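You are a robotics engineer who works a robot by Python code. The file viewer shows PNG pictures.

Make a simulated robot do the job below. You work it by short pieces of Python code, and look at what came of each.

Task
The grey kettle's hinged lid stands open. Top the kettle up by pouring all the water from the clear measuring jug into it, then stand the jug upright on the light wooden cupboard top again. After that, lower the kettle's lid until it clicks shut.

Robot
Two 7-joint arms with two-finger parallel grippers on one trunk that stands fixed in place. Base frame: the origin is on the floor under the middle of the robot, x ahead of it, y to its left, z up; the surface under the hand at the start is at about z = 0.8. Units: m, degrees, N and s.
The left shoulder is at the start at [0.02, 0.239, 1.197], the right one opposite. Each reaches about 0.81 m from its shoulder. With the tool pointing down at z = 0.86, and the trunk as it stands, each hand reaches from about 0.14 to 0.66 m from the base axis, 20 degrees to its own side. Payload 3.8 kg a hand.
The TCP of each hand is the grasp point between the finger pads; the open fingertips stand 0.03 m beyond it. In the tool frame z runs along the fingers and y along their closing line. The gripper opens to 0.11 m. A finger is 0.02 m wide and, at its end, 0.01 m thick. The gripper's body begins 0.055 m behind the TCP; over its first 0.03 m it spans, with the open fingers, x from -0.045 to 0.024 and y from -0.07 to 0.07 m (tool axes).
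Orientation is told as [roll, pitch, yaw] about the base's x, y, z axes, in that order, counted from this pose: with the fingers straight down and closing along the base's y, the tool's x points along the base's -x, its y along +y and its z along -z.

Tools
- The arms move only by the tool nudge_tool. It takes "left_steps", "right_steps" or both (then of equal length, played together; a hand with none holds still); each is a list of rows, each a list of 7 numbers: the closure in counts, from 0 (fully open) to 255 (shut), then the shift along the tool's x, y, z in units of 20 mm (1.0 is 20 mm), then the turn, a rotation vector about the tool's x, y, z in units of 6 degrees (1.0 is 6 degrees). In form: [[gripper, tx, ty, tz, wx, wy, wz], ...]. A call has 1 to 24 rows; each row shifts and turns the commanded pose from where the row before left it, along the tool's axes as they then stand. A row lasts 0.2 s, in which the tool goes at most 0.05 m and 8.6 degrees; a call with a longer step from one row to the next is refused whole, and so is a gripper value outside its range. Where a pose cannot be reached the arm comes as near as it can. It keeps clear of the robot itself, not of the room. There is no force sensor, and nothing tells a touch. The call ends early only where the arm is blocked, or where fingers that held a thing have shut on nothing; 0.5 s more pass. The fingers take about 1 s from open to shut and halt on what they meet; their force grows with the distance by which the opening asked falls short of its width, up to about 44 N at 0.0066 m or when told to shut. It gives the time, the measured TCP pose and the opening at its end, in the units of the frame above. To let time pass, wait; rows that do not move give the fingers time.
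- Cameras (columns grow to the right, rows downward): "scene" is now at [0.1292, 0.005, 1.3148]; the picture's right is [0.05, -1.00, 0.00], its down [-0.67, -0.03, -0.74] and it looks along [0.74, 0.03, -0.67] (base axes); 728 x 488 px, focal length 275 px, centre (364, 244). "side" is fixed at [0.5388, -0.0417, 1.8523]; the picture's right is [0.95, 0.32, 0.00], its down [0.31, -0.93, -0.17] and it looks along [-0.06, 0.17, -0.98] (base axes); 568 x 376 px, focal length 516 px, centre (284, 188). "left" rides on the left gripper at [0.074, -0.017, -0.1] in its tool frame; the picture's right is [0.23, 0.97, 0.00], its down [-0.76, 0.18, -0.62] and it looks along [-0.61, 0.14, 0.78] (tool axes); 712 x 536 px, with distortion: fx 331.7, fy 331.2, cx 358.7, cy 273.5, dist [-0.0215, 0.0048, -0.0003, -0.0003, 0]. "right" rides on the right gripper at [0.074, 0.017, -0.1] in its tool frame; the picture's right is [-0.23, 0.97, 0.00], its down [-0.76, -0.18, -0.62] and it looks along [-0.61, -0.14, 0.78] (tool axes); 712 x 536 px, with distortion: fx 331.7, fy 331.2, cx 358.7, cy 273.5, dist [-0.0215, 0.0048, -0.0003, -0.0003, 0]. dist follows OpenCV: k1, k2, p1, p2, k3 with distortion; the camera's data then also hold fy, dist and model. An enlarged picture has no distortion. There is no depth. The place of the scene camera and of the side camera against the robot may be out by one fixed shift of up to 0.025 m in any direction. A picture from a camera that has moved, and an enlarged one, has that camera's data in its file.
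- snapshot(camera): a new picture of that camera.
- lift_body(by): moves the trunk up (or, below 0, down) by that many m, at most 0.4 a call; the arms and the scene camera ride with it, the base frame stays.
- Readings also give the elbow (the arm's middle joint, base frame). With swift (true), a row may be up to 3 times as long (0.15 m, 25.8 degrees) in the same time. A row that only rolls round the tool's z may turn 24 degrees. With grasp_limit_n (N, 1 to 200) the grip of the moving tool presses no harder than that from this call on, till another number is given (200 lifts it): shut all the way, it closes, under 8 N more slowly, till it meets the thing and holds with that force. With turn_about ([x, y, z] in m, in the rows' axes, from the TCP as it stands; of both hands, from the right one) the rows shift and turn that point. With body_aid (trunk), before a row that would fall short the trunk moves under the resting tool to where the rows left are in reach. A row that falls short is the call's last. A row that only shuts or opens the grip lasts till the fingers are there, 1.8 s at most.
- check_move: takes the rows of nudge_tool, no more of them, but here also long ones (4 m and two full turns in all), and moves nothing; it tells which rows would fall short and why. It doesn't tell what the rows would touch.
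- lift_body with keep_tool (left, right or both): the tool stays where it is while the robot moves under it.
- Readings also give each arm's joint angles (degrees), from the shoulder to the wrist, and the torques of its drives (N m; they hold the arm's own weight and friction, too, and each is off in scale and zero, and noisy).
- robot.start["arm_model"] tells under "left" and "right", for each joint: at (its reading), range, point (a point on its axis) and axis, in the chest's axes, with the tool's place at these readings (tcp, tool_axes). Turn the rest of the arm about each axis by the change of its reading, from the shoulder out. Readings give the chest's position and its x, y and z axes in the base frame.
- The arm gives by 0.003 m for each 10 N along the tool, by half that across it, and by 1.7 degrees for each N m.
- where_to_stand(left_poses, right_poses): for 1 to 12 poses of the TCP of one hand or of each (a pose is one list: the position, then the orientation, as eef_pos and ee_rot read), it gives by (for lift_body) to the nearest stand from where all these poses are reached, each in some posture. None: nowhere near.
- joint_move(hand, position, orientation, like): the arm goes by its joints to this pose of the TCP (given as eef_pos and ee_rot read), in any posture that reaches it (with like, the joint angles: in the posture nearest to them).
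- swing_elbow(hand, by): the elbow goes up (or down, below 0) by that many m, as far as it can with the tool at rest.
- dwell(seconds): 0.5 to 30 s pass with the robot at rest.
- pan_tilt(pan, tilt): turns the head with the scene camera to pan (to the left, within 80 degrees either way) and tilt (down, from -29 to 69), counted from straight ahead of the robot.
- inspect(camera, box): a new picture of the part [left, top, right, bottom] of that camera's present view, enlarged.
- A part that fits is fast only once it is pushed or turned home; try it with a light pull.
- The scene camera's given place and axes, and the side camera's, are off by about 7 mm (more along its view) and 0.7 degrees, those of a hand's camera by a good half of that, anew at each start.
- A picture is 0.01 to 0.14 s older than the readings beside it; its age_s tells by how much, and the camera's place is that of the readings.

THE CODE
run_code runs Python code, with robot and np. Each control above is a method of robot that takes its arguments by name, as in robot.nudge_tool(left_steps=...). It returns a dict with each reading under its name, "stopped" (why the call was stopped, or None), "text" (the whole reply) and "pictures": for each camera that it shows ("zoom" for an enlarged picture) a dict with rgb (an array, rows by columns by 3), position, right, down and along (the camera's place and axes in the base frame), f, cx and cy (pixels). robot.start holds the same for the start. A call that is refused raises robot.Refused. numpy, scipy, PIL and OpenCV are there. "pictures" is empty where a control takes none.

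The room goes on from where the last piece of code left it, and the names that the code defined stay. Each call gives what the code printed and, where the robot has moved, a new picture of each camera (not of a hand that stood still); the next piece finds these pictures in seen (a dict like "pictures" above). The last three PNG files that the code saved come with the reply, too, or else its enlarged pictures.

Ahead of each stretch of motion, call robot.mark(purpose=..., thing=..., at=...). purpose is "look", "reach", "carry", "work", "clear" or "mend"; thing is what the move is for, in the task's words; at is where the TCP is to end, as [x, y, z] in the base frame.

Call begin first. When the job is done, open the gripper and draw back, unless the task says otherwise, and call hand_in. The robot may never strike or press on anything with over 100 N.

Request:
begin()

```text
The code runs in /workdir/runs/start0.
time: 0.0
left_eef_pos: [0.4727, 0.3722, 1.3204]
left_ee_rot: [0.0, 0.0, 0.2]
left_width: 0.1098
left_joint angles: [-34.6, 144.6, 44.2, 59.8, 129.9, -105.8, 12.1]
left_joint torques: [12.56, 7.52, 3.26, -2.34, 0.01, 0.04, 0.01]
left_elbow: [0.1918, 0.4112, 1.4124]
right_eef_pos: [0.4781, -0.0813, 1.3744]
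right_ee_rot: [0.1, 0.0, 0.0]
right_width: 0.11
right_joint angles: [135.6, 0.5, -113.3, 35.3, -45.5, 115.2, -144.7]
right_joint torques: [13.85, 1.95, 2.8, -4.71, 0.09, 0.29, -0.22]
right_elbow: [0.2527, -0.2153, 1.4225]
trunk travel left (down, up): [-0.293, 0.277]
chest position: [-0.0005, -0.0002, 1.1963]
chest axes: [[1.0, 0.0, 0.0], [0.0, 1.0, 0.0], [0.0, 0.0, 1.0]]
head pan, tilt: [2.6, 41.9]
at 0 s; pictures: scene, right, left, side
```

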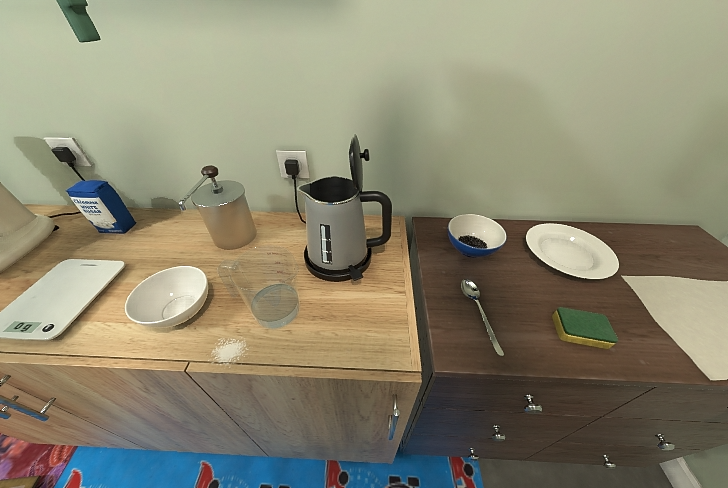

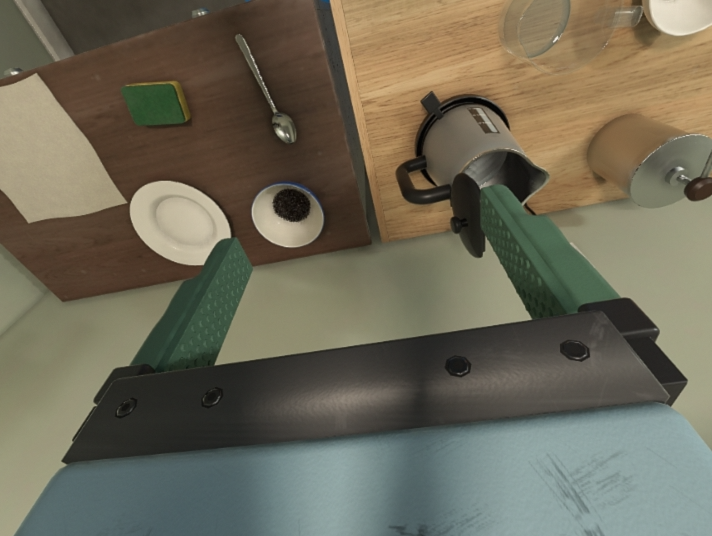

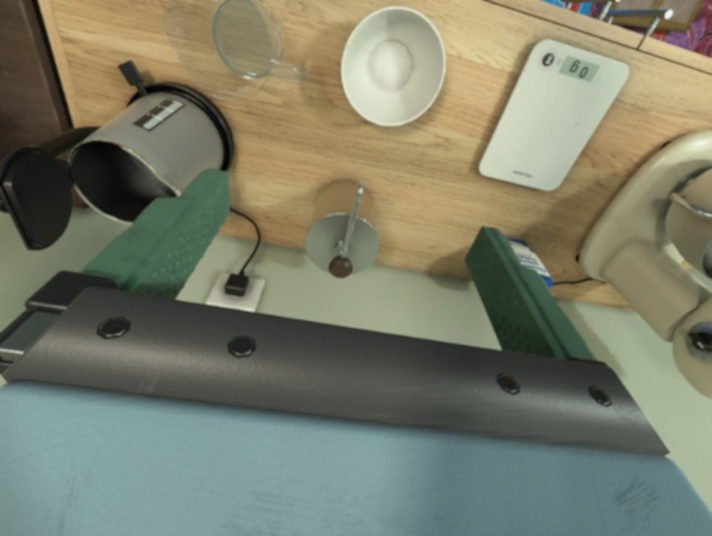

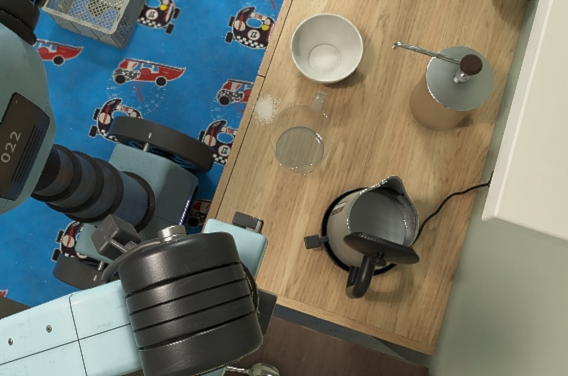

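```python
from PIL import Image
import cv2, json
S=robot.start
print(S.keys())
print(S['arm_model'])
for k,p in S['pictures'].items():
    print(k,{a:b for a,b in p.items() if a!='rgb'})
Z={}
Z['sj']=robot.inspect(camera='scene',box=[200,230,335,340])['pictures']['zoom']
Z['dj']=robot.inspect(camera='side',box=[245,80,365,185])['pictures']['zoom']
Z['lj']=robot.inspect(camera='left',box=[150,0,330,125])['pictures']['zoom']
for k in Z:
    print(k,Z[k]['rgb'].shape,{a:b for a,b in Z[k].items() if a!='rgb'})
```

```text
dict_keys(['stopped', 'text', 'time', 'left_eef_pos', 'left_ee_rot', 'left_width', 'left_joint angles', 'left_joint torques', 'left_elbow', 'right_eef_pos', 'right_ee_rot', 'right_width', 'right_joint angles', 'right_joint torques', 'right_elbow', 'trunk travel left (down, up)', 'chest position', 'chest axes', 'head pan, tilt', 'pictures', 'arm_model'])
{'left': {'at': [-34.63, 144.62, 44.24, 59.81, 129.91, -105.8, 12.08], 'range': [[-66.0, 170.0], [-23.0, 147.0], [-147.0, 147.0], [2.0, 144.0], [-164.0, 164.0], [-115.0, 115.0], [-172.0, 172.0]], 'point': [[0.02, 0.1698, 0.0], [0.02, 0.2388, 0.0], [0.0648, 0.2948, 0.0649], [0.1936, 0.4086, 0.2141], [0.2829, 0.4128, 0.2583], [0.4733, 0.3722, 0.3135], [0.4733, 0.3722, 0.2585]], 'axis': [[0.0, -1.0, 0.0], [0.8228, 0.0, -0.5683], [-0.4634, -0.579, -0.6709], [0.3383, 0.5842, -0.7378], [-0.941, 0.2005, -0.2727], [-0.2083, -0.9781, -0.0004], [-0.0005, -0.0003, 1.0]], 'slides': [False, False, False, False, False, False, False], 'tcp': [0.4734, 0.3723, 0.1235], 'tool_axes': [[-1.0, -0.001, -0.0005], [-0.001, 1.0, 0.0003], [0.0005, 0.0003, -1.0]]}, 'right': {'at': [135.6, 0.54, -113.33, 35.34, -45.47, 115.16, -144.65], 'range': [[-66.0, 170.0], [-23.0, 147.0], [-147.0, 147.0], [2.0, 144.0], [-164.0, 164.0], [-115.0,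 115.0], [-172.0, 172.0]], 'point': [[0.02, -0.1698, 0.0], [0.02, -0.2388, 0.0], [0.0877, -0.2397, 0.0691], [0.2541, -0.2147, 0.2223], [0.3294, -0.1871, 0.2817], [0.4787, -0.0812, 0.3679], [0.4787, -0.0812, 0.3129]], 'axis': [[0.0, -1.0, 0.0], [0.7145, 0.0, -0.6996], [0.6996, -0.0094, 0.7145], [-0.6535, 0.396, 0.6451], [0.7378, 0.5235, 0.4261], [-0.5787, 0.8155, 0.0003], [0.0007, 0.0008, -1.0]], 'slides': [False, False, False, False, False, False, False], 'tcp': [0.4788, -0.081, 0.1779], 'tool_axes': [[-1.0, -0.0003, -0.0007], [-0.0003, 1.0, 0.0008], [0.0007, 0.0008, -1.0]]}}
scene {'position': array([0.1292, 0.005 , 1.3148]), 'right': array([ 0.0461, -0.9989,  0.    ]), 'down': array([-0.6677, -0.0308, -0.7438]), 'along': array([ 0.743 ,  0.0343, -0.6684]), 'f': 274.6, 'cx': 364.0, 'cy': 244.0, 'age_s': 0.1}
right {'position': array([ 0.4059, -0.0641,  1.4743]), 'right': array([0.2253, 0.9743, 0.0019]), 'down': array([ 0.7625, -0.1776,  0.6222]), 'along': array([ 0.6065, -0.1388, -0.7828]), 'f': 331.7, 'cx': 358.7, 'cy': 273.5, 'fy': 331.2, 'dist': array([-0.0215,  0.0048, -0.0003, -0.0003,  0.    ]), 'model': 'radial', 'age_s': 0.119}
left {'position': array([0.4001, 0.356 , 1.4205]), 'right': array([-0.2282,  0.9736, -0.    ]), 'down': array([0.7608, 0.1783, 0.6241]), 'along': array([ 0.6076,  0.1424, -0.7814]), 'f': 331.7, 'cx': 358.7, 'cy': 273.5, 'fy': 331.2, 'dist': array([-0.0215,  0.0048, -0.0003, -0.0003,  0.    ]), 'model': 'radial', 'age_s': 0.109}
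side {'position': array([ 0.5388, -0.0417,  1.8523]), 'right': array([0.9487, 0.3162, 0.    ]), 'down': array([ 0.3114, -0.9341, -0.1744]), 'along': array([-0.0552,  0.1655, -0.9847]), 'f': 516.5, 'cx': 284.0, 'cy': 188.0, 'age_s': 0.124}
sj (488, 728, 3) {'position': array([0.1292, 0.005 , 1.3148]), 'right': array([ 0.0461, -0.9989,  0.    ]), 'down': array([-0.6677, -0.0308, -0.7438]), 'along': array([ 0.743 ,  0.0343, -0.6684]), 'f': 1218.4, 'cx': 792.1, 'cy': 62.1, 'age_s': 0.1}
dj (376, 568, 3) {'position': array([ 0.5388, -0.0417,  1.8523]), 'right': array([0.9487, 0.3162, 0.    ]), 'down': array([ 0.3114, -0.9341, -0.1744]), 'along': array([-0.0552,  0.1655, -0.9847]), 'f': 1849.7, 'cx': 208.8, 'cy': 386.7, 'age_s': 0.124}
lj (539, 712, 3) {'position': array([0.4001, 0.356 , 1.4205]), 'right': array([-0.2282,  0.9736, -0.    ]), 'down': array([0.7608, 0.1783, 0.6241]), 'along': array([ 0.6076,  0.1424, -0.7814]), 'f': 1287.9, 'cx': 823.8, 'cy': 1090.3, 'age_s': 0.109}
at 0 s; pictures: 002_zoom.png, 003_zoom.png, 004_zoom.png
```

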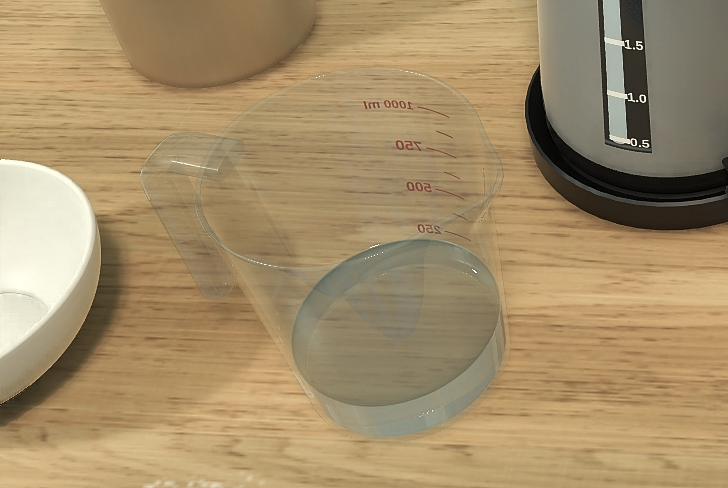

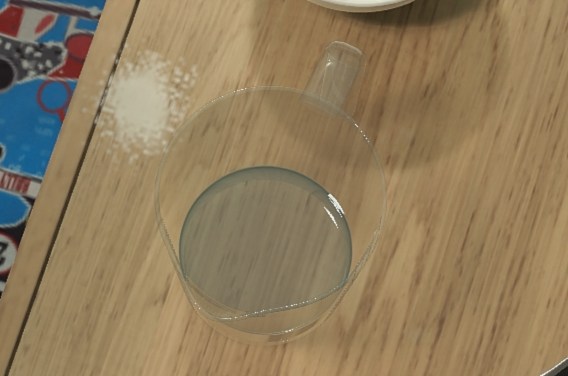

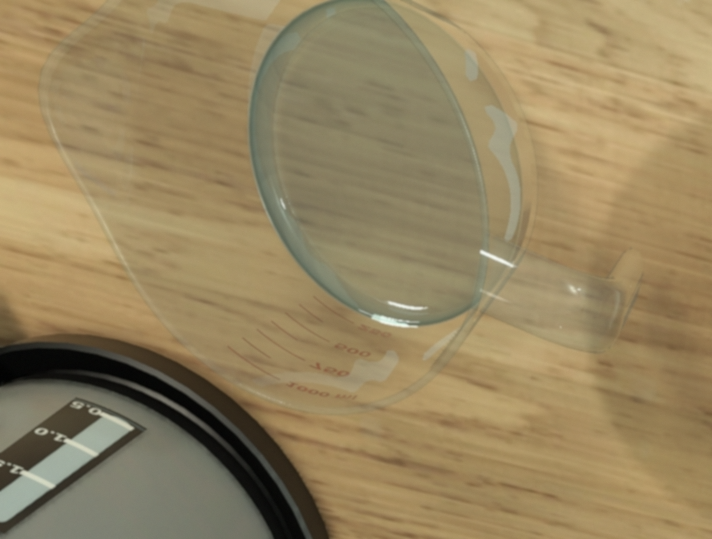

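```python
Z['sk']=robot.inspect(camera='scene',box=[270,125,420,290])['pictures']['zoom']
Z['dk']=robot.inspect(camera='side',box=[295,165,445,305])['pictures']['zoom']
Z['lk']=robot.inspect(camera='left',box=[0,50,250,260])['pictures']['zoom']
```

```text
at 0 s; pictures: 005_zoom.png, 006_zoom.png, 007_zoom.png
```

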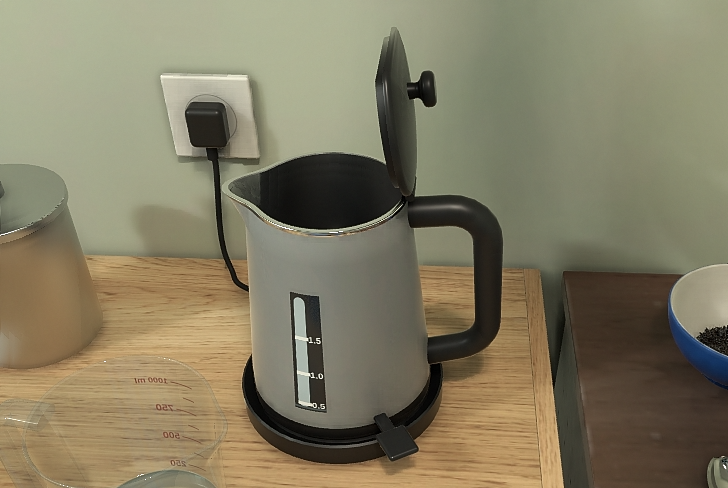

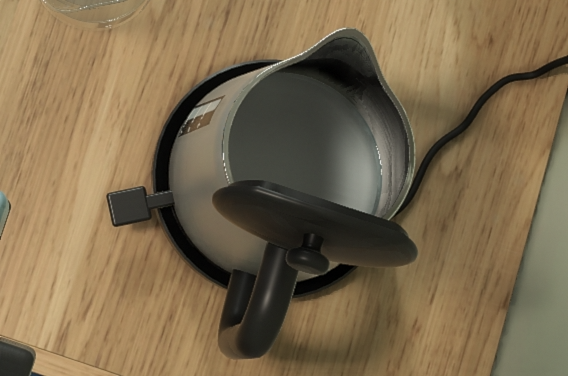

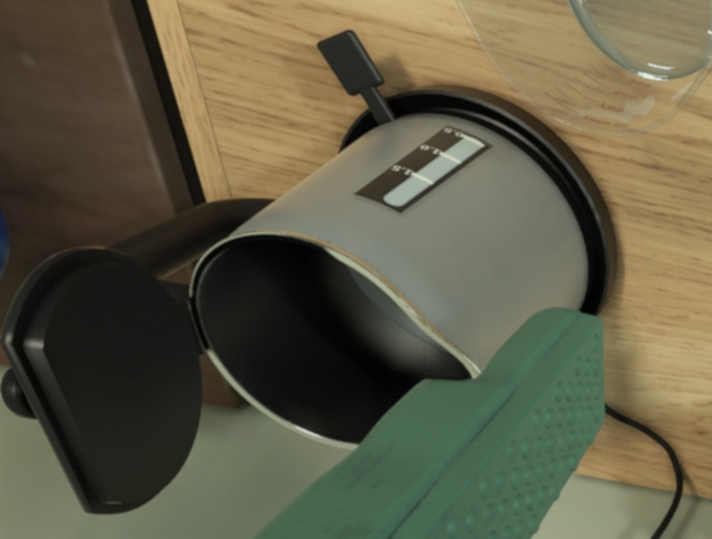

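```python
Z['rk']=robot.inspect(camera='right',box=[380,80,570,270])['pictures']['zoom']
Z['rj']=robot.inspect(camera='right',box=[485,0,665,110])['pictures']['zoom']
Z['sk2']=robot.inspect(camera='scene',box=[285,125,405,215])['pictures']['zoom']
```

```text
at 0 s; pictures: 008_zoom.png, 009_zoom.png, 010_zoom.png
```

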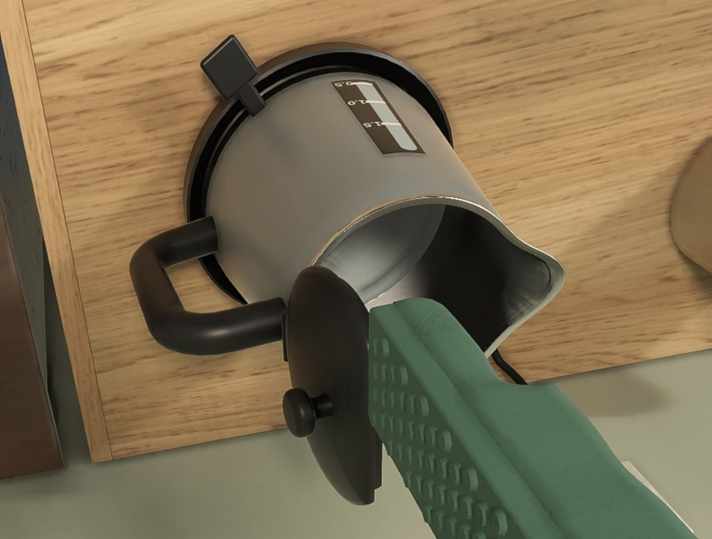

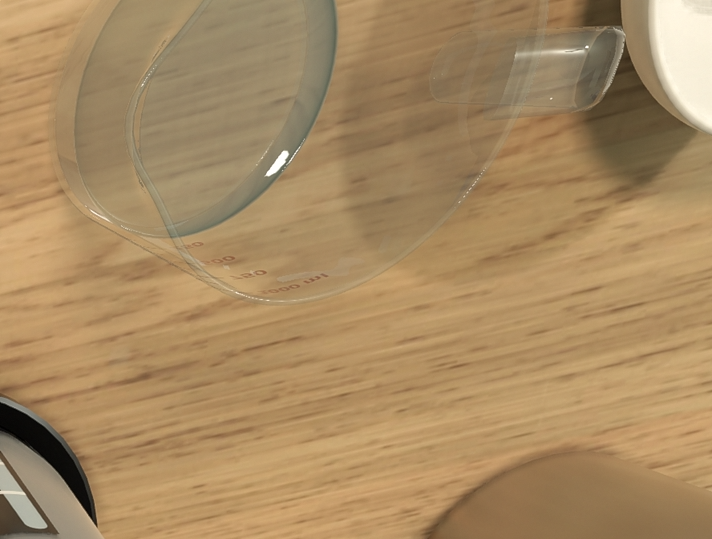

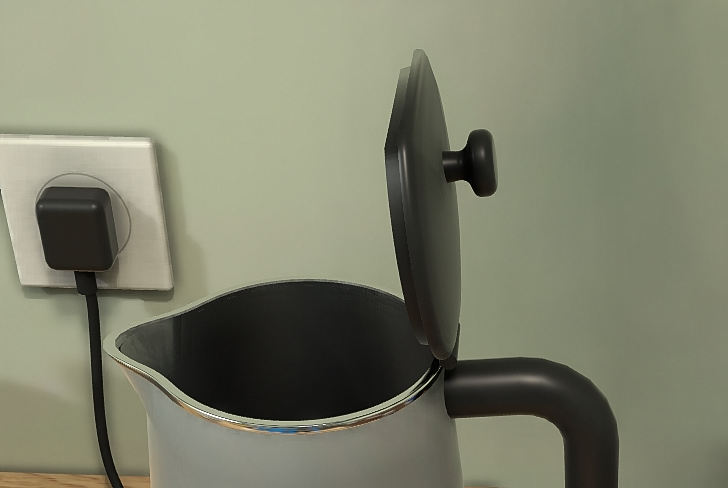

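```python
from scipy.spatial.transform import Rotation as Rot
from scipy.optimize import least_squares
for k in S['pictures']: Z[k]=S['pictures'][k]
def ray(p,uv):
    u,v=uv
    fy=p.get('fy',p['f'])
    if 'dist' in p and p['dist'] is not None:
        K=np.array([[p['f'],0,p['cx']],[0,fy,p['cy']],[0,0,1.]])
        x,y=cv2.undistortPoints(np.array([[[u,v]]],float),K,np.array(p['dist'],float))[0,0]
    else:
        x=(u-p['cx'])/p['f'];y=(v-p['cy'])/fy
    d=p['right']*x+p['down']*y+p['along']
    return np.array(p['position'],float),d/np.linalg.norm(d)
def proj(p,X):
    X=np.atleast_2d(X)-p['position']
    z=X@p['along'];x=X@p['right']/z;y=X@p['down']/z
    if 'dist' in p and p['dist'] is not None:
        k1,k2,p1,p2,k3=p['dist'];r2=x*x+y*y;c=1+k1*r2+k2*r2*r2+k3*r2**3
        x,y=x*c+2*p1*x*y+p2*(r2+2*x*x),y*c+p1*(r2+2*y*y)+2*p2*x*y
    return np.stack([x*p['f']+p['cx'],y*p.get('fy',p['f'])+p['cy']],-1)
def tri(obs,ZZ=None):
    ZZ=ZZ or Z
    A=np.zeros((3,3));b=np.zeros(3)
    for k,uv in obs.items():
        o,d=ray(ZZ[k],uv);M=np.eye(3)-np.outer(d,d);A+=M;b+=M@o
    X=np.linalg.solve(A,b)
    return X,{k:np.round(proj(ZZ[k],X)[0]-uv,1) for k,uv in obs.items()}
def onz(p,uv,z):
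    o,d=ray(p,uv);return o+d*(z-o[2])/d[2]
P={
'spout':{'sk':(223,187),'dk':(350,29),'rk':(565,272)},
'switch':{'sk':(397,442),'dk':(128,205),'lk':(350,60),'rk':(228,65)},
'gTL':{'sk':(291,292),'lk':(402,212),'rk':(424,153)},
'gTR':{'sk':(319,296),'lk':(355,194),'rk':(384,154)},
'gBL':{'sk':(296,407),'lk':(492,145),'rk':(376,81)},
'gBR':{'sk':(326,412),'lk':(446,126),'rk':(332,82)},
'corner':{'sk':(540,269),'rk':(92,461)},
'knob':{'sk':(429,89),'dk':(307,260),'rk':(299,412)},
}
np.set_printoptions(precision=4,suppress=True,linewidth=150)
for k in P: print(k,*tri(P[k]))
for k in ['scene','left','right','side']:
    Image.fromarray(Z[k]['rgb']).resize((Z[k]['rgb'].shape[1]*2,Z[k]['rgb'].shape[0]*2),Image.BICUBIC).save(f'full_{k}.png')
```

```text
spout [0.6609 0.1782 0.9957] {'sk': array([0.9, 2.4]), 'dk': array([-2.6,  4.2]), 'rk': array([8.7, 2.8])}
switch [0.5566 0.0381 0.836 ] {'sk': array([ 6.2, -1.4]), 'dk': array([-17.3,   5. ]), 'lk': array([13.3, 16.5]), 'rk': array([11.4,  1.1])}
gTL [0.5885 0.1141 0.9572] {'sk': array([ 7.1, -1.2]), 'lk': array([4.1, 5.3]), 'rk': array([ 6.4, -8.9])}
gTR [0.5837 0.0929 0.9586] {'sk': array([ 7.4, -1.9]), 'lk': array([5.2, 5. ]), 'rk': array([ 6.1, -8.9])}
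gBL [0.576  0.1194 0.8517] {'sk': array([ 6.3, -1.5]), 'lk': array([3.5, 4.9]), 'rk': array([ 4.9, -8.4])}
gBR [0.5706 0.0937 0.8529] {'sk': array([ 7.5, -1.5]), 'lk': array([4. , 4.4]), 'rk': array([ 6.2, -8. ])}
corner [ 0.8575 -0.1004  0.7862] {'sk': array([6.8, 1.1]), 'rk': array([ 8.5, -0.2])}
knob [0.6639 0.0222 1.075 ] {'sk': array([2. , 2.2]), 'dk': array([-3.4,  8.9]), 'rk': array([14.6,  0.6])}
at 0 s; pictures: full_left.png, full_right.png, full_side.png
```

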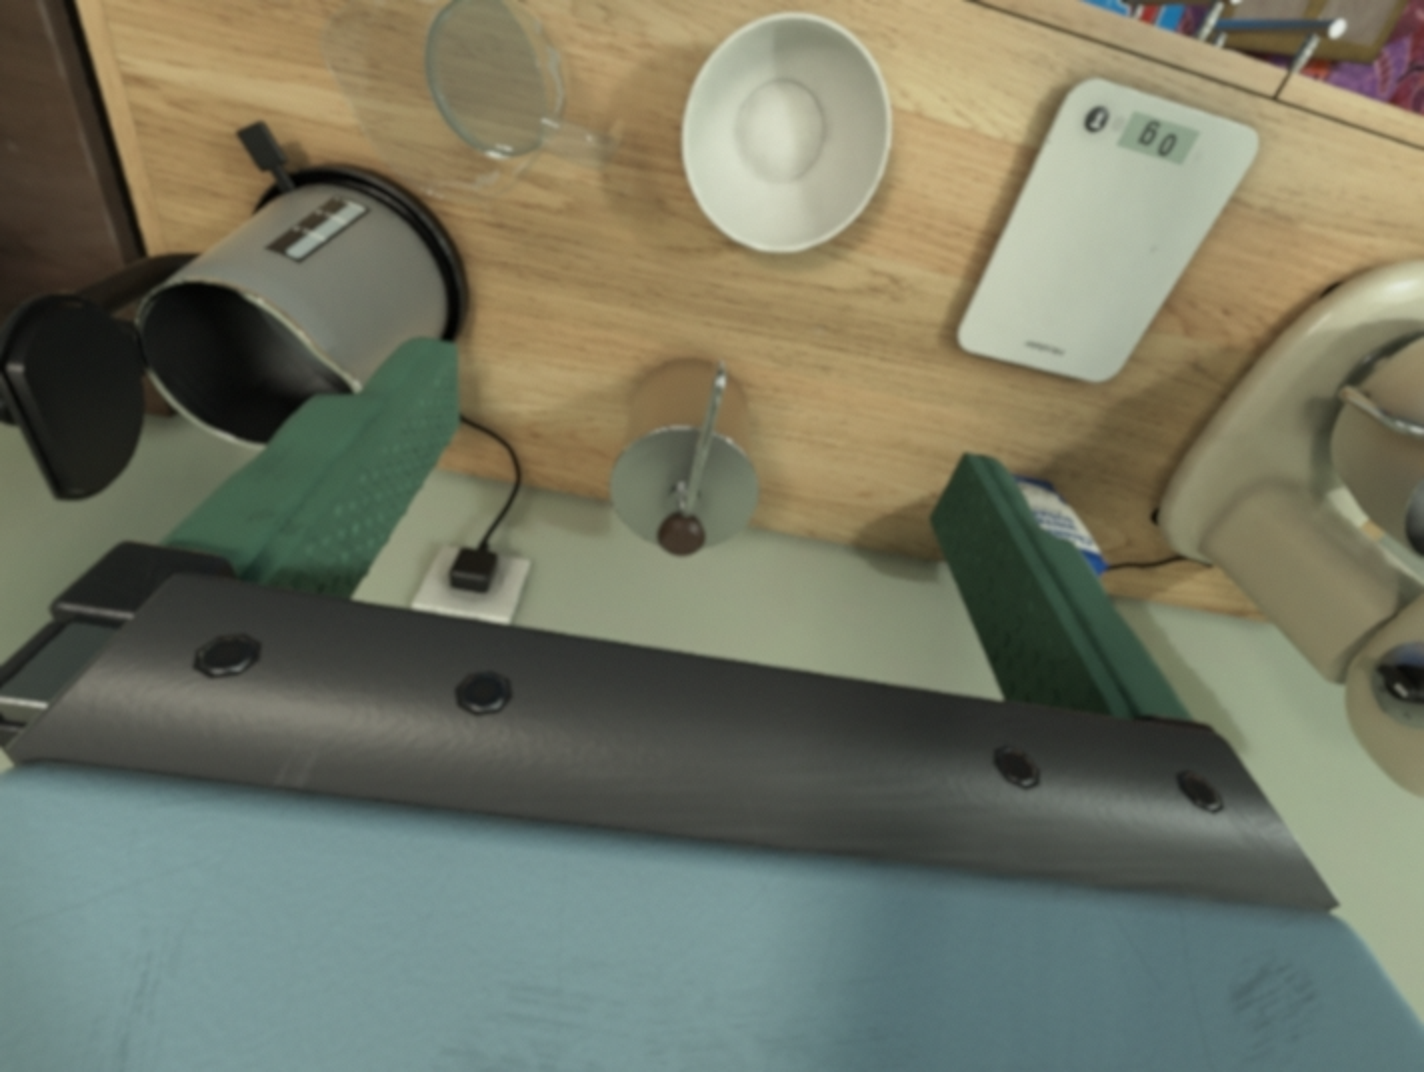

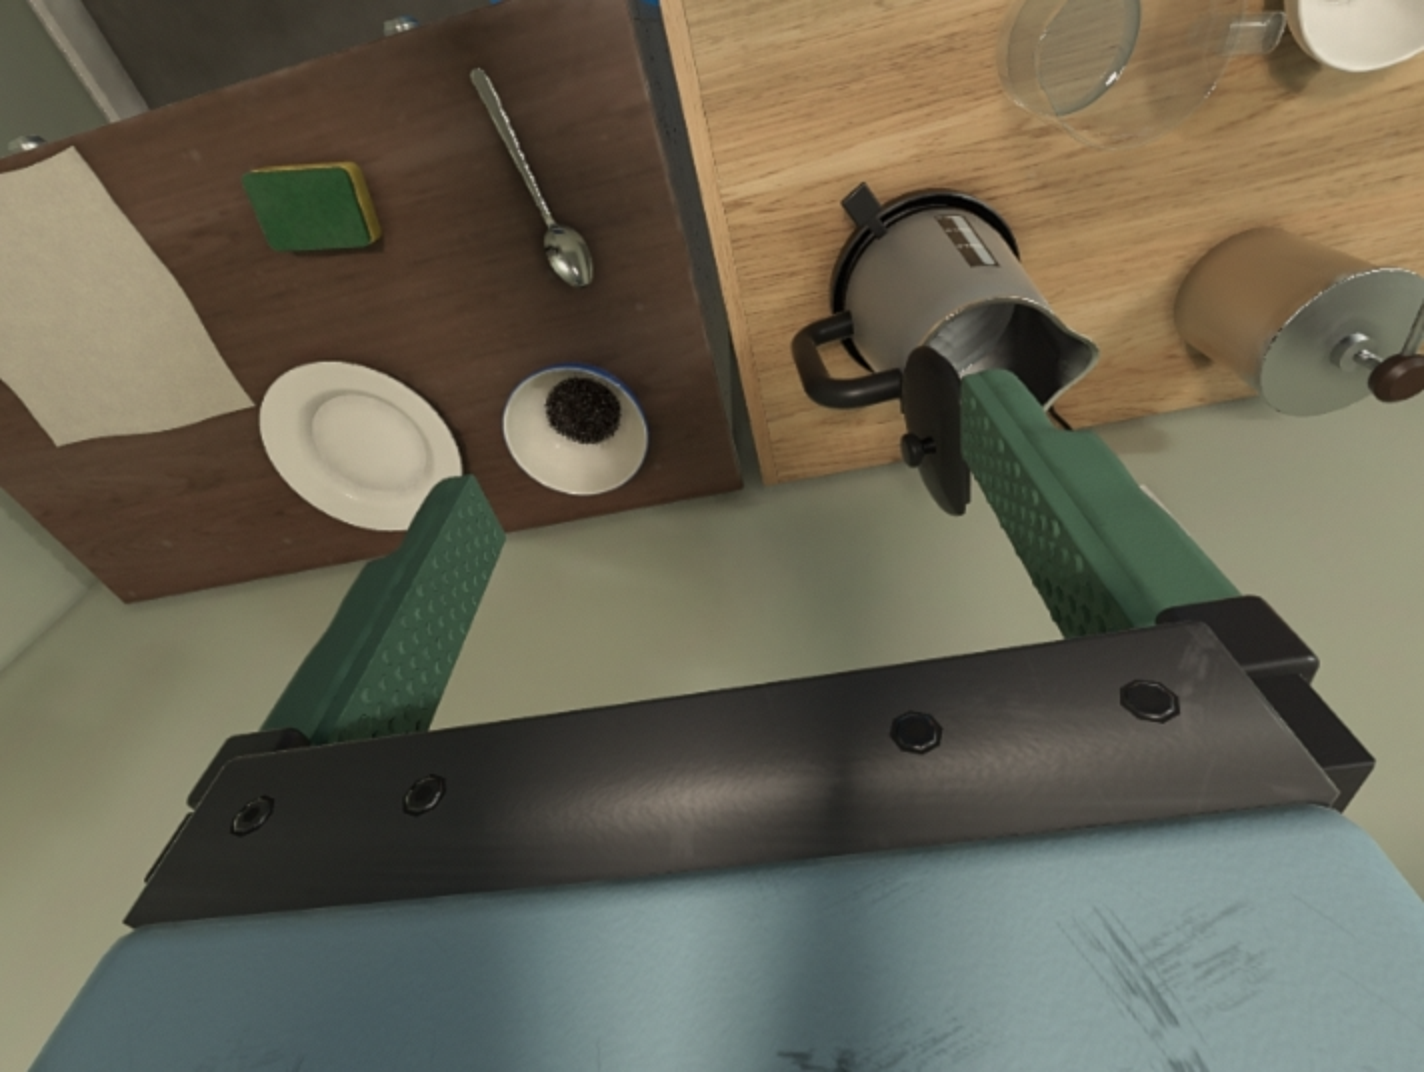

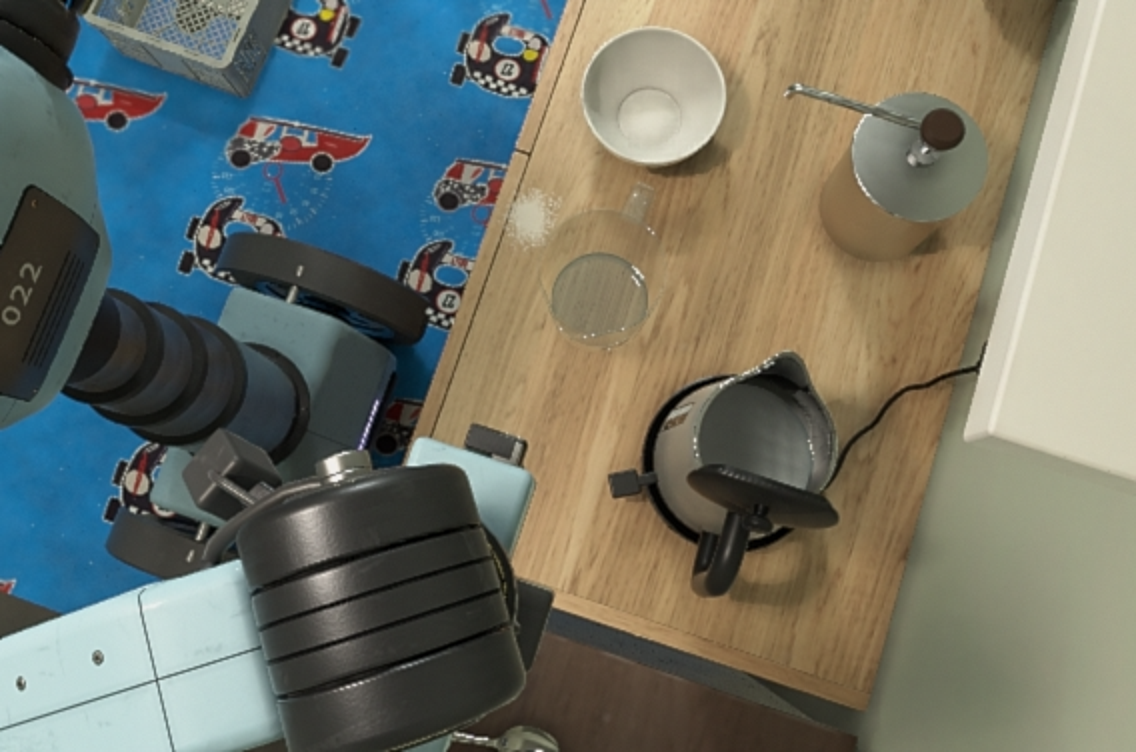

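```python
Z['s1']=robot.inspect(camera='scene',box=[0,140,300,345])['pictures']['zoom']
Z['s2']=robot.inspect(camera='scene',box=[390,190,728,400])['pictures']['zoom']
Z['s3']=robot.inspect(camera='scene',box=[0,0,400,150])['pictures']['zoom']
```

```text
at 0 s; pictures: 011_zoom.png, 012_zoom.png, 013_zoom.png
```

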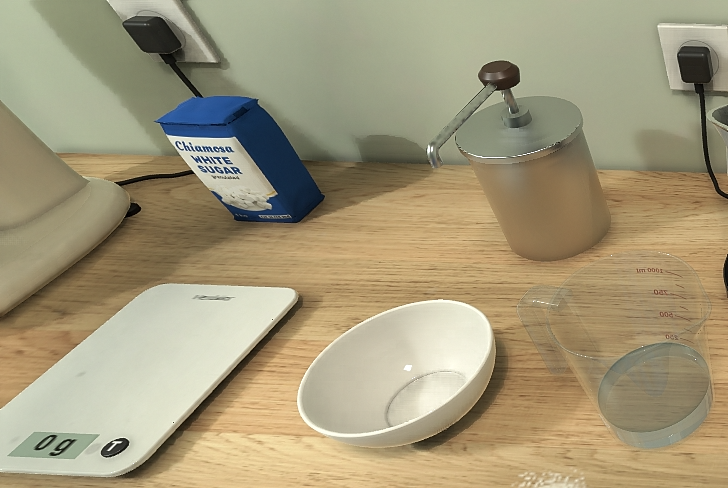

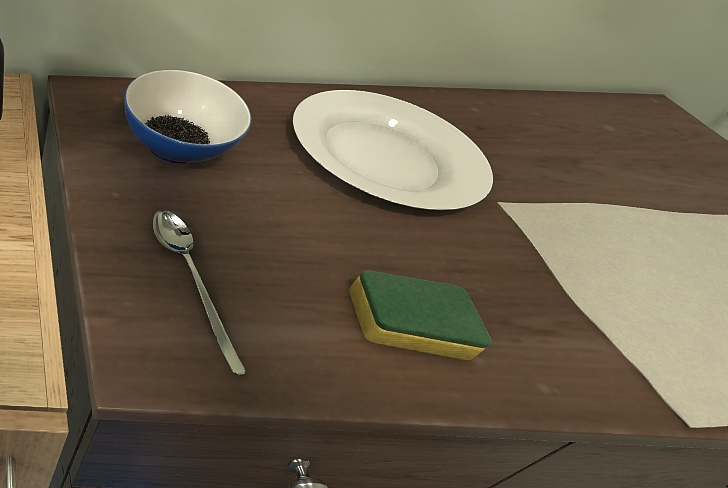

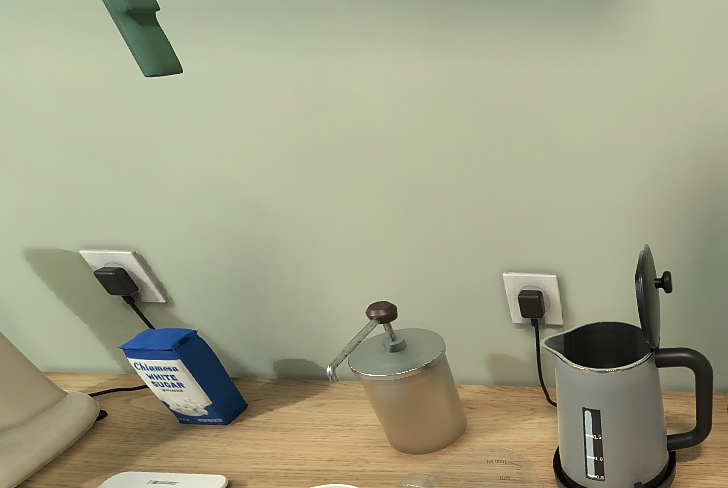

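```python
h=lambda u,v:(u/2,v/2)
P.update({
'spoon_end':{'s2':(240,373),'right':h(477,69)},
'paper1':{'s2':(498,203),'right':h(254,406)},
'paper2':{'s2':(690,427),'right':h(74,147)},
'darkBL':{'s2':(48,76),'right':h(743,488)},
'darkBR':{'s2':(664,95),'right':h(125,603)},
'pumpknob':{'s1':(499,72),'side':h(942,129),'left':h(681,534),'right':h(1401,378)},
'pumptip':{'s1':(433,149),'side':h(794,89),'left':h(721,377)},
'T':{'s1':(115,447),'left':h(1096,120)},
'lcd1':{'s1':(98,434),'left':h(1117,143)},
'lcd2':{'s1':(34,431),'left':h(1183,166)},
'lcd3':{'s1':(8,456),'left':h(1200,130)},
'logo':{'s1':(213,298),'left':h(1044,349)},
'plateBL':{'sk':(177,156),'left':h(531,559)},
'sugar':{'scene':(229,351),'side':h(531,217)},
'seam':{'scene':(190,362),'side':h(529,155)},
})
P['corner']['side']=h(866,709)
camof=lambda k:{'s':'scene','d':'side','l':'left','r':'right'}[k[0]] if k not in('side',) else 'side'
cams=['scene','side','left','right']
def adj(p,c):
    q=dict(p);R=Rot.from_rotvec(c[3:]).as_matrix()
    q['position']=p['position']+c[:3]
    for a in('right','down','along'): q[a]=R@p[a]
    return q
names=list(P)
X0=np.array([tri(P[n])[0] for n in names])
def res(x):
    C={c:x[6*i:6*i+6] for i,c in enumerate(cams)}
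    X=x[24:].reshape(-1,3);r=[]
    for n,Xi in zip(names,X):
        for k,uv in P[n].items():
            sc=Z[k]['f']/Z[camof(k)]['f']
            r+=list((proj(adj(Z[k],C[camof(k)]),Xi)[0]-uv)/sc/0.5)
    for c in cams:
        sp,sr=(0.013,0.012) if c in('scene','side') else (0.003,0.006)
        r+=list(C[c][:3]/sp)+list(C[c][3:]/sr)
    for Xi,uv in (((0.4627,0.3171,1.2904),(145,77)),((0.4827,0.3071,1.2904),(183,72))):
        r+=list((proj(adj(Z['s3'],C['scene']),np.array(Xi))[0]-uv)/4)
    return np.array(r)
sol=least_squares(res,np.r_[np.zeros(24),X0.ravel()],loss='soft_l1')
C={c:sol.x[6*i:6*i+6] for i,c in enumerate(cams)}
for c in C: print(c,C[c][:3],np.degrees(C[c][3:]))
ZC={k:adj(Z[k],C[camof(k)]) for k in Z}
for n in names: print(n,*tri(P[n],ZC))
print(res(sol.x)[-4:])
```

```text
scene [-0.0083 -0.0051  0.0121] [-0.2095  0.0968  0.0931]
side [-0.007  -0.003   0.0126] [-0.3807  0.5747 -0.1343]
left [ 0.0022 -0.0004  0.0007] [ 0.2923 -0.0692 -0.0588]
right [-0.0025  0.0024  0.0007] [ 0.0873 -0.0367  0.6577]
spout [0.6454 0.1712 1.0121] {'sk': array([-0.1, -0.1]), 'dk': array([-0.2, -0.9]), 'rk': array([-1.3,  0.5])}
switch [0.5507 0.0366 0.8406] {'sk': array([0.7, 1. ]), 'dk': array([ 0.2, -0.4]), 'lk': array([-1. ,  0.1]), 'rk': array([1.4, 0.2])}
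gTL [0.5874 0.1158 0.9602] {'sk': array([0. , 0.2]), 'lk': array([-0.2,  0.2]), 'rk': array([ 0.3, -0.1])}
gTR [0.5829 0.0944 0.9613] {'sk': array([-0. , -0.2]), 'lk': array([ 0.3, -0. ]), 'rk': array([-0.2, -0.2])}
gBL [0.5756 0.1211 0.8526] {'sk': array([-0.3, -1. ]), 'lk': array([ 1. , -0.4]), 'rk': array([-1.4, -0.4])}
gBR [0.5704 0.0952 0.8534] {'sk': array([ 0.6, -0.9]), 'lk': array([ 1.2, -0.8]), 'rk': array([-0.2, -0.2])}
corner [ 0.8462 -0.0982  0.8   ] {'sk': array([-0.1,  0.1]), 'rk': array([0.3, 0.3]), 'side': array([-0.2,  0.1])}
knob [0.6492 0.0184 1.0904] {'sk': array([-0. , -0.2]), 'dk': array([0.1, 0.5]), 'rk': array([ 0.5, -0.6])}
spoon_end [ 0.3884 -0.2593  0.8046] {'s2': array([-0.2, -0. ]), 'right': array([-0.1, -0. ])}
paper1 [ 0.6202 -0.6393  0.7965] {'s2': array([ 0.6, -0. ]), 'right': array([0.2, 0. ])}
paper2 [ 0.361  -0.6343  0.8001] {'s2': array([-0.1, -0. ]), 'right': array([-0.1,  0. ])}
darkBL [ 0.8487 -0.1245  0.7951] {'s2': array([0.2, 0. ]), 'right': array([0.1, 0. ])}
darkBR [ 0.8495 -1.0184  0.7949] {'s2': array([-0.3,  0. ]), 'right': array([-0.2,  0.1])}
pumpknob [0.7162 0.4016 1.0119] {'s1': array([0.4, 0.6]), 'side': array([-0.3,  0. ]), 'left': array([-0. ,  0.4]), 'right': array([0.4, 0. ])}
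pumptip [0.5847 0.4016 1.0058] {'s1': array([-0.8,  0.7]), 'side': array([ 0.2, -0.2]), 'left': array([-0.7,  0.1])}
T [0.3922 0.657  0.8213] {'s1': array([ 0.5, -0.2]), 'left': array([ 0.2, -0.2])}
lcd1 [0.4023 0.6808 0.8232] {'s1': array([0.1, 0. ]), 'left': array([-0., -0.])}
lcd2 [0.4041 0.7441 0.8199] {'s1': array([-0.4,  0.1]), 'left': array([-0.2,  0.1])}
lcd3 [0.3792 0.7401 0.8213] {'s1': array([-0.4,  0.2]), 'left': array([-0.2,  0.1])}
logo [0.5687 0.7157 0.8182] {'s1': array([ 0.8, -0.3]), 'left': array([ 0.3, -0.2])}
plateBL [0.8413 0.2757 0.9286] {'sk': array([ 0.1, -0.2]), 'left': array([ 0.1, -0.1])}
sugar [0.3702 0.2784 0.8034] {'scene': array([-0.1,  0. ]), 'side': array([-0. ,  0.1])}
seam [0.3454 0.3448 0.8021] {'scene': array([-0.,  0.]), 'side': array([-0.,  0.])}
[-0.8399 -0.3012  0.4071 -0.0183]
at 0 s; pictures: none, as the robot has not moved
```

```python
def fitcirc(obs,x0,ZZ=None,fixz=None):
    ZZ=ZZ or ZC
    def r(x):
        o=[]
        z=fixz if fixz else x[2]
        for k,pts in obs.items():
            for uv in pts:
                X=onz(ZZ[k],uv,z);o.append(np.hypot(X[0]-x[0],X[1]-x[1])-x[3])
        return np.array(o)
    s=least_squares(r,x0);return s.x,np.abs(s.fun).max()
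print('jug rim',fitcirc({'sj':[(196,205),(205,230),(235,255),(280,268),(310,269),(225,132),(260,101),(310,78),(380,68),(430,78)],
 'dj':[(156,190),(175,135),(215,98),(265,86),(330,104),(362,130),(386,190)],
 'lj':[(320,415),(250,400),(400,398),(450,355),(487,240),(470,140),(420,50)],
 'rj':[(280,303),(350,285),(420,240),(475,185),(520,110),(545,30)]},[.45,.2,.94,.055]))
print('water',fitcirc({'sj':[(293,345),(310,390),(360,406),(440,385),(490,340),(500,305),(480,260),(420,239),(350,258),(310,298)],
 'dj':[(180,250),(205,192),(265,166),(325,188),(352,255)],
 'lj':[(249,130),(275,235),(330,300),(410,326),(290,30)],
 'rj':[(337,20),(315,125),(250,205),(160,237),(76,130)]},[.45,.2,.83,.055]))
print('base',fitcirc({'sj':[(320,418),(350,436),(385,441),(430,432),(470,408),(500,372)],'dj':[(265,343),(230,337),(300,337)],'rj':[(52,130),(65,190),(62,60)],'lj':[(538,190),(520,110),(480,45)]},[.45,.2,.8,.055],fixz=0.801))
print('jug spout',tri({'sj':(502,178),'dj':(212,317),'lj':(42,80),'rj':(128,125)},ZC))
print('handle outer top',tri({'sj':(153,152),'dj':(345,47),'rj':(612,68),'lj':(615,315)},ZC))
print('handle glint',tri({'sj':(175,163),'dj':(329,62),'rj':(583,47),'lj':(574,289)},ZC))
print('handle bottom',tri({'sj':(222,295),'rj':(433,75)},ZC))
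print('kettle rim',fitcirc({'sk2':[(300,432),(240,424),(200,410),(360,421),(410,399),(440,370),(300,279),(250,285),(360,285),(400,298)],
 'dk':[(222,150),(228,115),(250,82),(415,160),(408,120),(405,200)],
 'lk':[(190,290),(205,255),(260,232),(320,240),(380,275),(215,365),(270,415),(340,446)],
 'rk':[(315,255),(360,215),(420,196),(470,202)]},[.65,.09,1.01,.065]))
print('bowl rim',fitcirc({'s1':[(297,402),(330,345),(400,308),(450,300),(494,335),(470,385),(400,425),(345,436)],'side':[h(582,95),h(655,27),h(726,97),h(655,166)],'left':[h(682,145),h(795,13),h(891,120),h(780,252)]},[.45,.4,.87,.07]))
print('pump lid',fitcirc({'s1':[(455,138),(490,158),(550,147),(583,118),(540,96)],'side':[h(852,155),h(918,221),h(988,160),h(920,92)],'left':[h(611,485),h(685,427),h(759,490)]},[.7,.4,.95,.06]))
print('kettle base',fitcirc({'sk':[(243,380),(260,425),(340,449),(420,420),(441,385)],'dk':[(152,170),(185,92),(260,60),(190,262)],'rk':[(186,190),(215,110),(330,43),(420,72)],'lk':[(440,88),(560,135),(615,240)]},[.65,.09,.82,.09]))
```

```text
jug rim (array([0.4706, 0.2076, 0.9459, 0.0591]), np.float64(0.002853976402151806))
water (array([0.4709, 0.2083, 0.8338, 0.0495]), np.float64(0.002076416360815944))
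base (array([0.4716, 0.2094, 0.7963, 0.0492]), np.float64(0.0016130714127841547))
jug spout (array([0.4614, 0.1377, 0.9467]), {'sj': array([-2.1,  2.5]), 'dj': array([-1.1,  0.4]), 'lj': array([-2.1, 12.1]), 'rj': array([ 1.5, -6.5])})
handle outer top (array([0.4832, 0.3033, 0.9295]), {'sj': array([-2.9,  4.4]), 'dj': array([ 3.4, -1. ]), 'rj': array([ 3.6, -3.8]), 'lj': array([-8.1,  1.6])})
handle glint (array([0.477 , 0.2908, 0.9309]), {'sj': array([-4.4,  2.5]), 'dj': array([1.1, 1.1]), 'rj': array([0.5, 4.2]), 'lj': array([-3.8, -3.4])})
handle bottom (array([0.4865, 0.3041, 0.8238]), {'sj': array([2.1, 0.6]), 'rj': array([ 3.3, -1.1])})
kettle rim (array([0.6488, 0.0909, 1.0097, 0.0592]), np.float64(0.0024981468239392707))
bowl rim (array([0.4586, 0.4218, 0.8688, 0.0745]), np.float64(0.0029823981721864984))
pump lid (array([0.718 , 0.4029, 0.9491, 0.0634]), np.float64(0.0012870585400536205))
kettle base (array([0.6472, 0.0937, 0.819 , 0.0904]), np.float64(0.0052867087055339795))
at 0 s; pictures: none, as the robot has not moved
```

```python
def grab(name,cam,box):
    Z[name]=robot.inspect(camera=cam,box=box)['pictures']['zoom'];ZC[name]=adj(Z[name],C[cam]);return Z[name]
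def enh(rgb,g=2.5):
    a=rgb.astype(float);m=cv2.GaussianBlur(a,(0,0),40)
    return np.clip(128+(a-m)*g+0.4*(m-128),0,255).astype(np.uint8)
grab('sh','scene',[205,245,275,305]);grab('dh','side',[295,85,345,120]);grab('rh','right',[590,0,660,45]);grab('lh','left',[260,50,325,95])
grab('stop','scene',[250,0,400,40])
Image.fromarray(np.vstack([enh(Z['sh']['rgb']),Z['stop']['rgb']])).save('a.png')
Image.fromarray(enh(Z['dh']['rgb'])).save('b.png')
Image.fromarray(np.vstack([enh(Z['rh']['rgb']),enh(Z['lh']['rgb'])])).save('c.png')
for z in(1.33,1.4,1.45,1.5): print(onz(ZC['side'],(483,219),z))
```

```text
[0.7028 0.075  1.33  ]
[0.6804 0.0594 1.4   ]
[0.6644 0.0482 1.45  ]
[0.6484 0.037  1.5   ]
at 0 s; pictures: a.png, b.png, c.png
```

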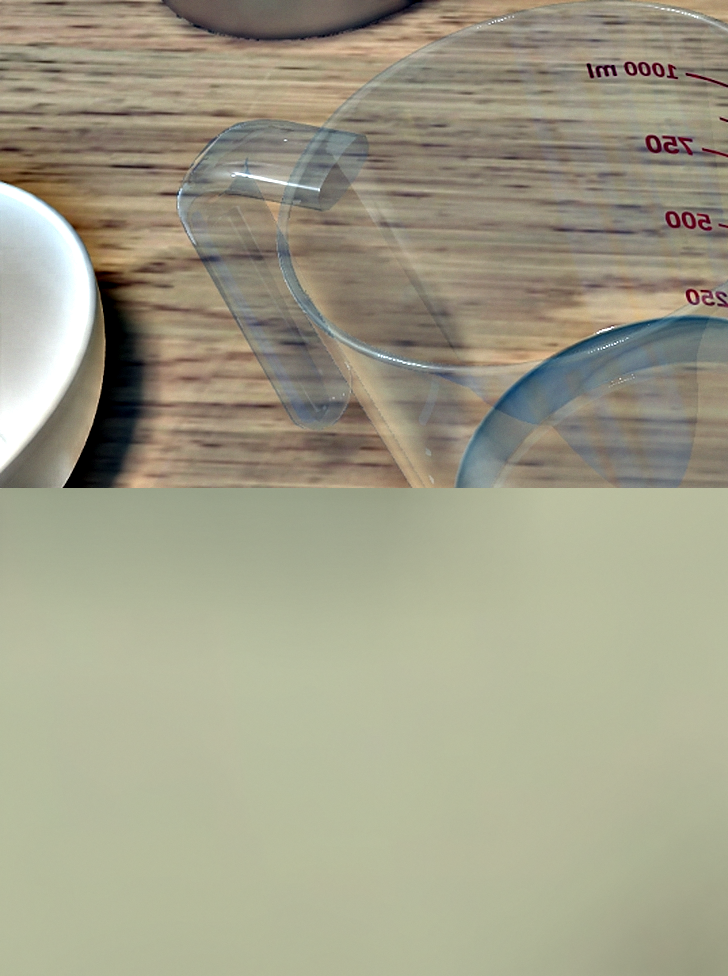

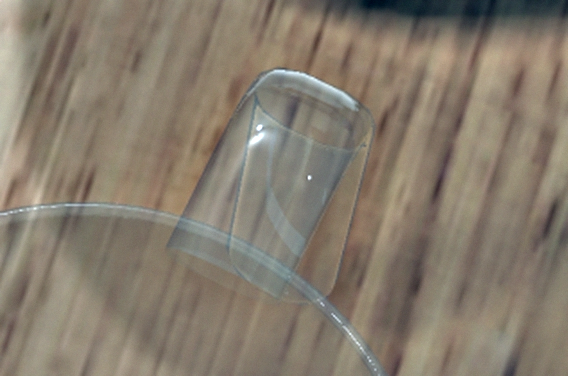

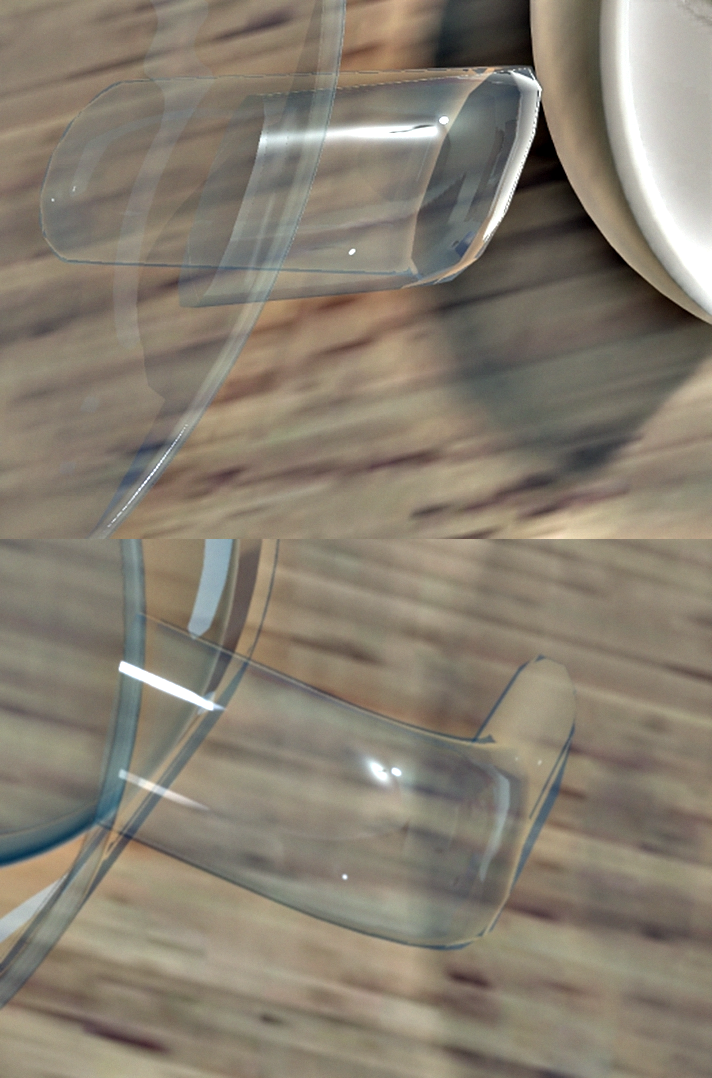

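```python
print('bottom',tri({'sh':(320,415),'dh':(281,278),'rh':(75,170),'lh':(520,760-539)},ZC))
for z in (0.92,0.93,0.935):
    print(z,[onz(ZC['dh'],uv,z) for uv in [(255,88),(372,140),(322,84),(300,137),(168,245),(278,298)]])
# vertical planes through the silhouettes
for k,pts in {'sh':[(200,255),(290,410),(262,205),(345,365)],'rh':[(130,80),(450,68),(70,260),(400,273)],'lh':[(480,735-539),(525,665-539),(573,720-539),(530,850-539)],'dh':[(250,120),(230,245),(368,160),(337,280)]}.items():
    for uv in pts:
        o,d=ray(ZC[k],uv)
        if k in('sh','lh'): X=o+d*(0.484-o[0])/d[0]
        else: X=o+d*(0.302-o[1])/d[1]
        print(k,uv,X)
AM=S['arm_model']
def fk(hand,q,chest=np.array([-0.0005,-0.0002,1.1963]),allp=False):
    m=AM[hand];R=np.eye(3);t=np.zeros(3);pts=[]
    for i in range(7):
        p=np.array(m['point'][i]);a=np.array(m['axis'][i]);a=a/np.linalg.norm(a)
        pts.append(R@p+t+chest)
        Ri=Rot.from_rotvec(a*np.radians(q[i]-m['at'][i])).as_matrix()
        t=t+R@(p-Ri@p);R=R@Ri
    out=(R@np.array(m['tcp'])+t+chest,R@np.array(m['tool_axes']).T)
    return out+(np.array(pts),) if allp else out
R0=np.diag([-1.,1,-1])
def e2R(e): return Rot.from_euler('xyz',e,degrees=True).as_matrix()@R0
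def R2e(R): return Rot.from_matrix(R@R0.T).as_euler('xyz',degrees=True)
print(fk('left',S['left_joint angles'],allp=True))
print(fk('left',[0,0,0,2,0,0,0],allp=True))
print(fk('left',[0,0,0,90,0,0,0],allp=True))
print(fk('right',[0,0,0,90,0,0,0],allp=True))
```

```text
bottom (array([0.4837, 0.3001, 0.8338]), {'sh': array([10.5, -8.6]), 'dh': array([ 1.3, -3. ]), 'rh': array([-3.5,  3.9]), 'lh': array([ 16.9, -23.2])})
0.92 [array([0.4725, 0.3029, 0.92  ]), array([0.4952, 0.3001, 0.92  ]), array([0.4836, 0.3073, 0.92  ]), array([0.4829, 0.2966, 0.92  ]), array([0.4667, 0.2703, 0.92  ]), array([0.4882, 0.267 , 0.92  ])]
0.93 [array([0.4731, 0.2992, 0.93  ]), array([0.4956, 0.2964, 0.93  ]), array([0.4841, 0.3036, 0.93  ]), array([0.4834, 0.293 , 0.93  ]), array([0.4674, 0.2669, 0.93  ]), array([0.4887, 0.2637, 0.93  ])]
0.935 [array([0.4734, 0.2974, 0.935 ]), array([0.4958, 0.2946, 0.935 ]), array([0.4844, 0.3017, 0.935 ]), array([0.4837, 0.2912, 0.935 ]), array([0.4677, 0.2653, 0.935 ]), array([0.4889, 0.262 , 0.935 ])]
sh (200, 255) [0.484  0.3149 0.8948]
sh (290, 410) [0.484  0.3124 0.8309]
sh (262, 205) [0.484  0.2921 0.9148]
sh (345, 365) [0.484  0.2906 0.8519]
rh (130, 80) [0.4726 0.302  0.8413]
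rh (450, 68) [0.4725 0.302  0.9138]
rh (70, 260) [0.4949 0.302  0.8344]
rh (400, 273) [0.4949 0.302  0.9136]
lh (480, 196) [0.484  0.2933 0.8425]
lh (525, 126) [0.484  0.2907 0.7669]
lh (573, 181) [0.484  0.3024 0.8078]
lh (530, 311) [0.484  0.3087 0.9168]
dh (250, 120) [0.4726 0.302  0.9059]
dh (230, 245) [0.4723 0.302  0.8359]
dh (368, 160) [0.4951 0.302  0.9042]
dh (337, 280) [0.494 0.302 0.835]
(array([0.4728, 0.3725, 1.3199]), array([[-1.    , -0.0022,  0.0008],
       [-0.0022,  1.    ,  0.0004],
       [-0.0008,  0.0004, -1.    ]]), array([[0.0195, 0.1696, 1.1963],
       [0.0195, 0.2386, 1.1963],
       [0.0643, 0.2946, 1.2612],
       [0.193 , 0.4085, 1.4104],
       [0.2822, 0.4128, 1.4546],
       [0.4727, 0.3723, 1.5099],
       [0.4727, 0.3723, 1.4549]]))
(array([0.0365, 0.2386, 0.3856]), array([[-0.9994,  0.0001,  0.0348],
       [ 0.0001,  1.    ,  0.    ],
       [-0.0348,  0.    , -0.9994]]), array([[0.0195, 0.1696, 1.1963],
       [0.0195, 0.2386, 1.1963],
       [0.0195, 0.2386, 1.0996],
       [0.0491, 0.2386, 0.8739],
       [0.0228, 0.2386, 0.7777],
       [0.0299, 0.2386, 0.5755],
       [0.0318, 0.2385, 0.5205]]))
(array([0.5367, 0.2386, 0.8443]), array([[-0.0001,  0.0001,  1.    ],
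       [ 0.0001,  1.    , -0.0001],
       [-1.    ,  0.0001, -0.0001]]), array([[0.0195, 0.1696, 1.1963],
       [0.0195, 0.2386, 1.1963],
       [0.0195, 0.2386, 1.0996],
       [0.0491, 0.2386, 0.8739],
       [0.1443, 0.2386, 0.8443],
       [0.3467, 0.2385, 0.8443],
       [0.4017, 0.2385, 0.8443]]))
(array([ 0.5367, -0.2389,  0.8445]), array([[ 0.0002, -0.0001,  1.    ],
       [-0.    ,  1.    ,  0.0001],
       [-1.    , -0.    ,  0.0002]]), array([[ 0.0195, -0.17  ,  1.1963],
       [ 0.0195, -0.239 ,  1.1963],
       [ 0.0195, -0.239 ,  1.0996],
       [ 0.049 , -0.239 ,  0.8739],
       [ 0.1444, -0.239 ,  0.8444],
       [ 0.3467, -0.239 ,  0.8444],
       [ 0.4017, -0.239 ,  0.8445]]))
at 0 s; pictures: none, as the robot has not moved
```

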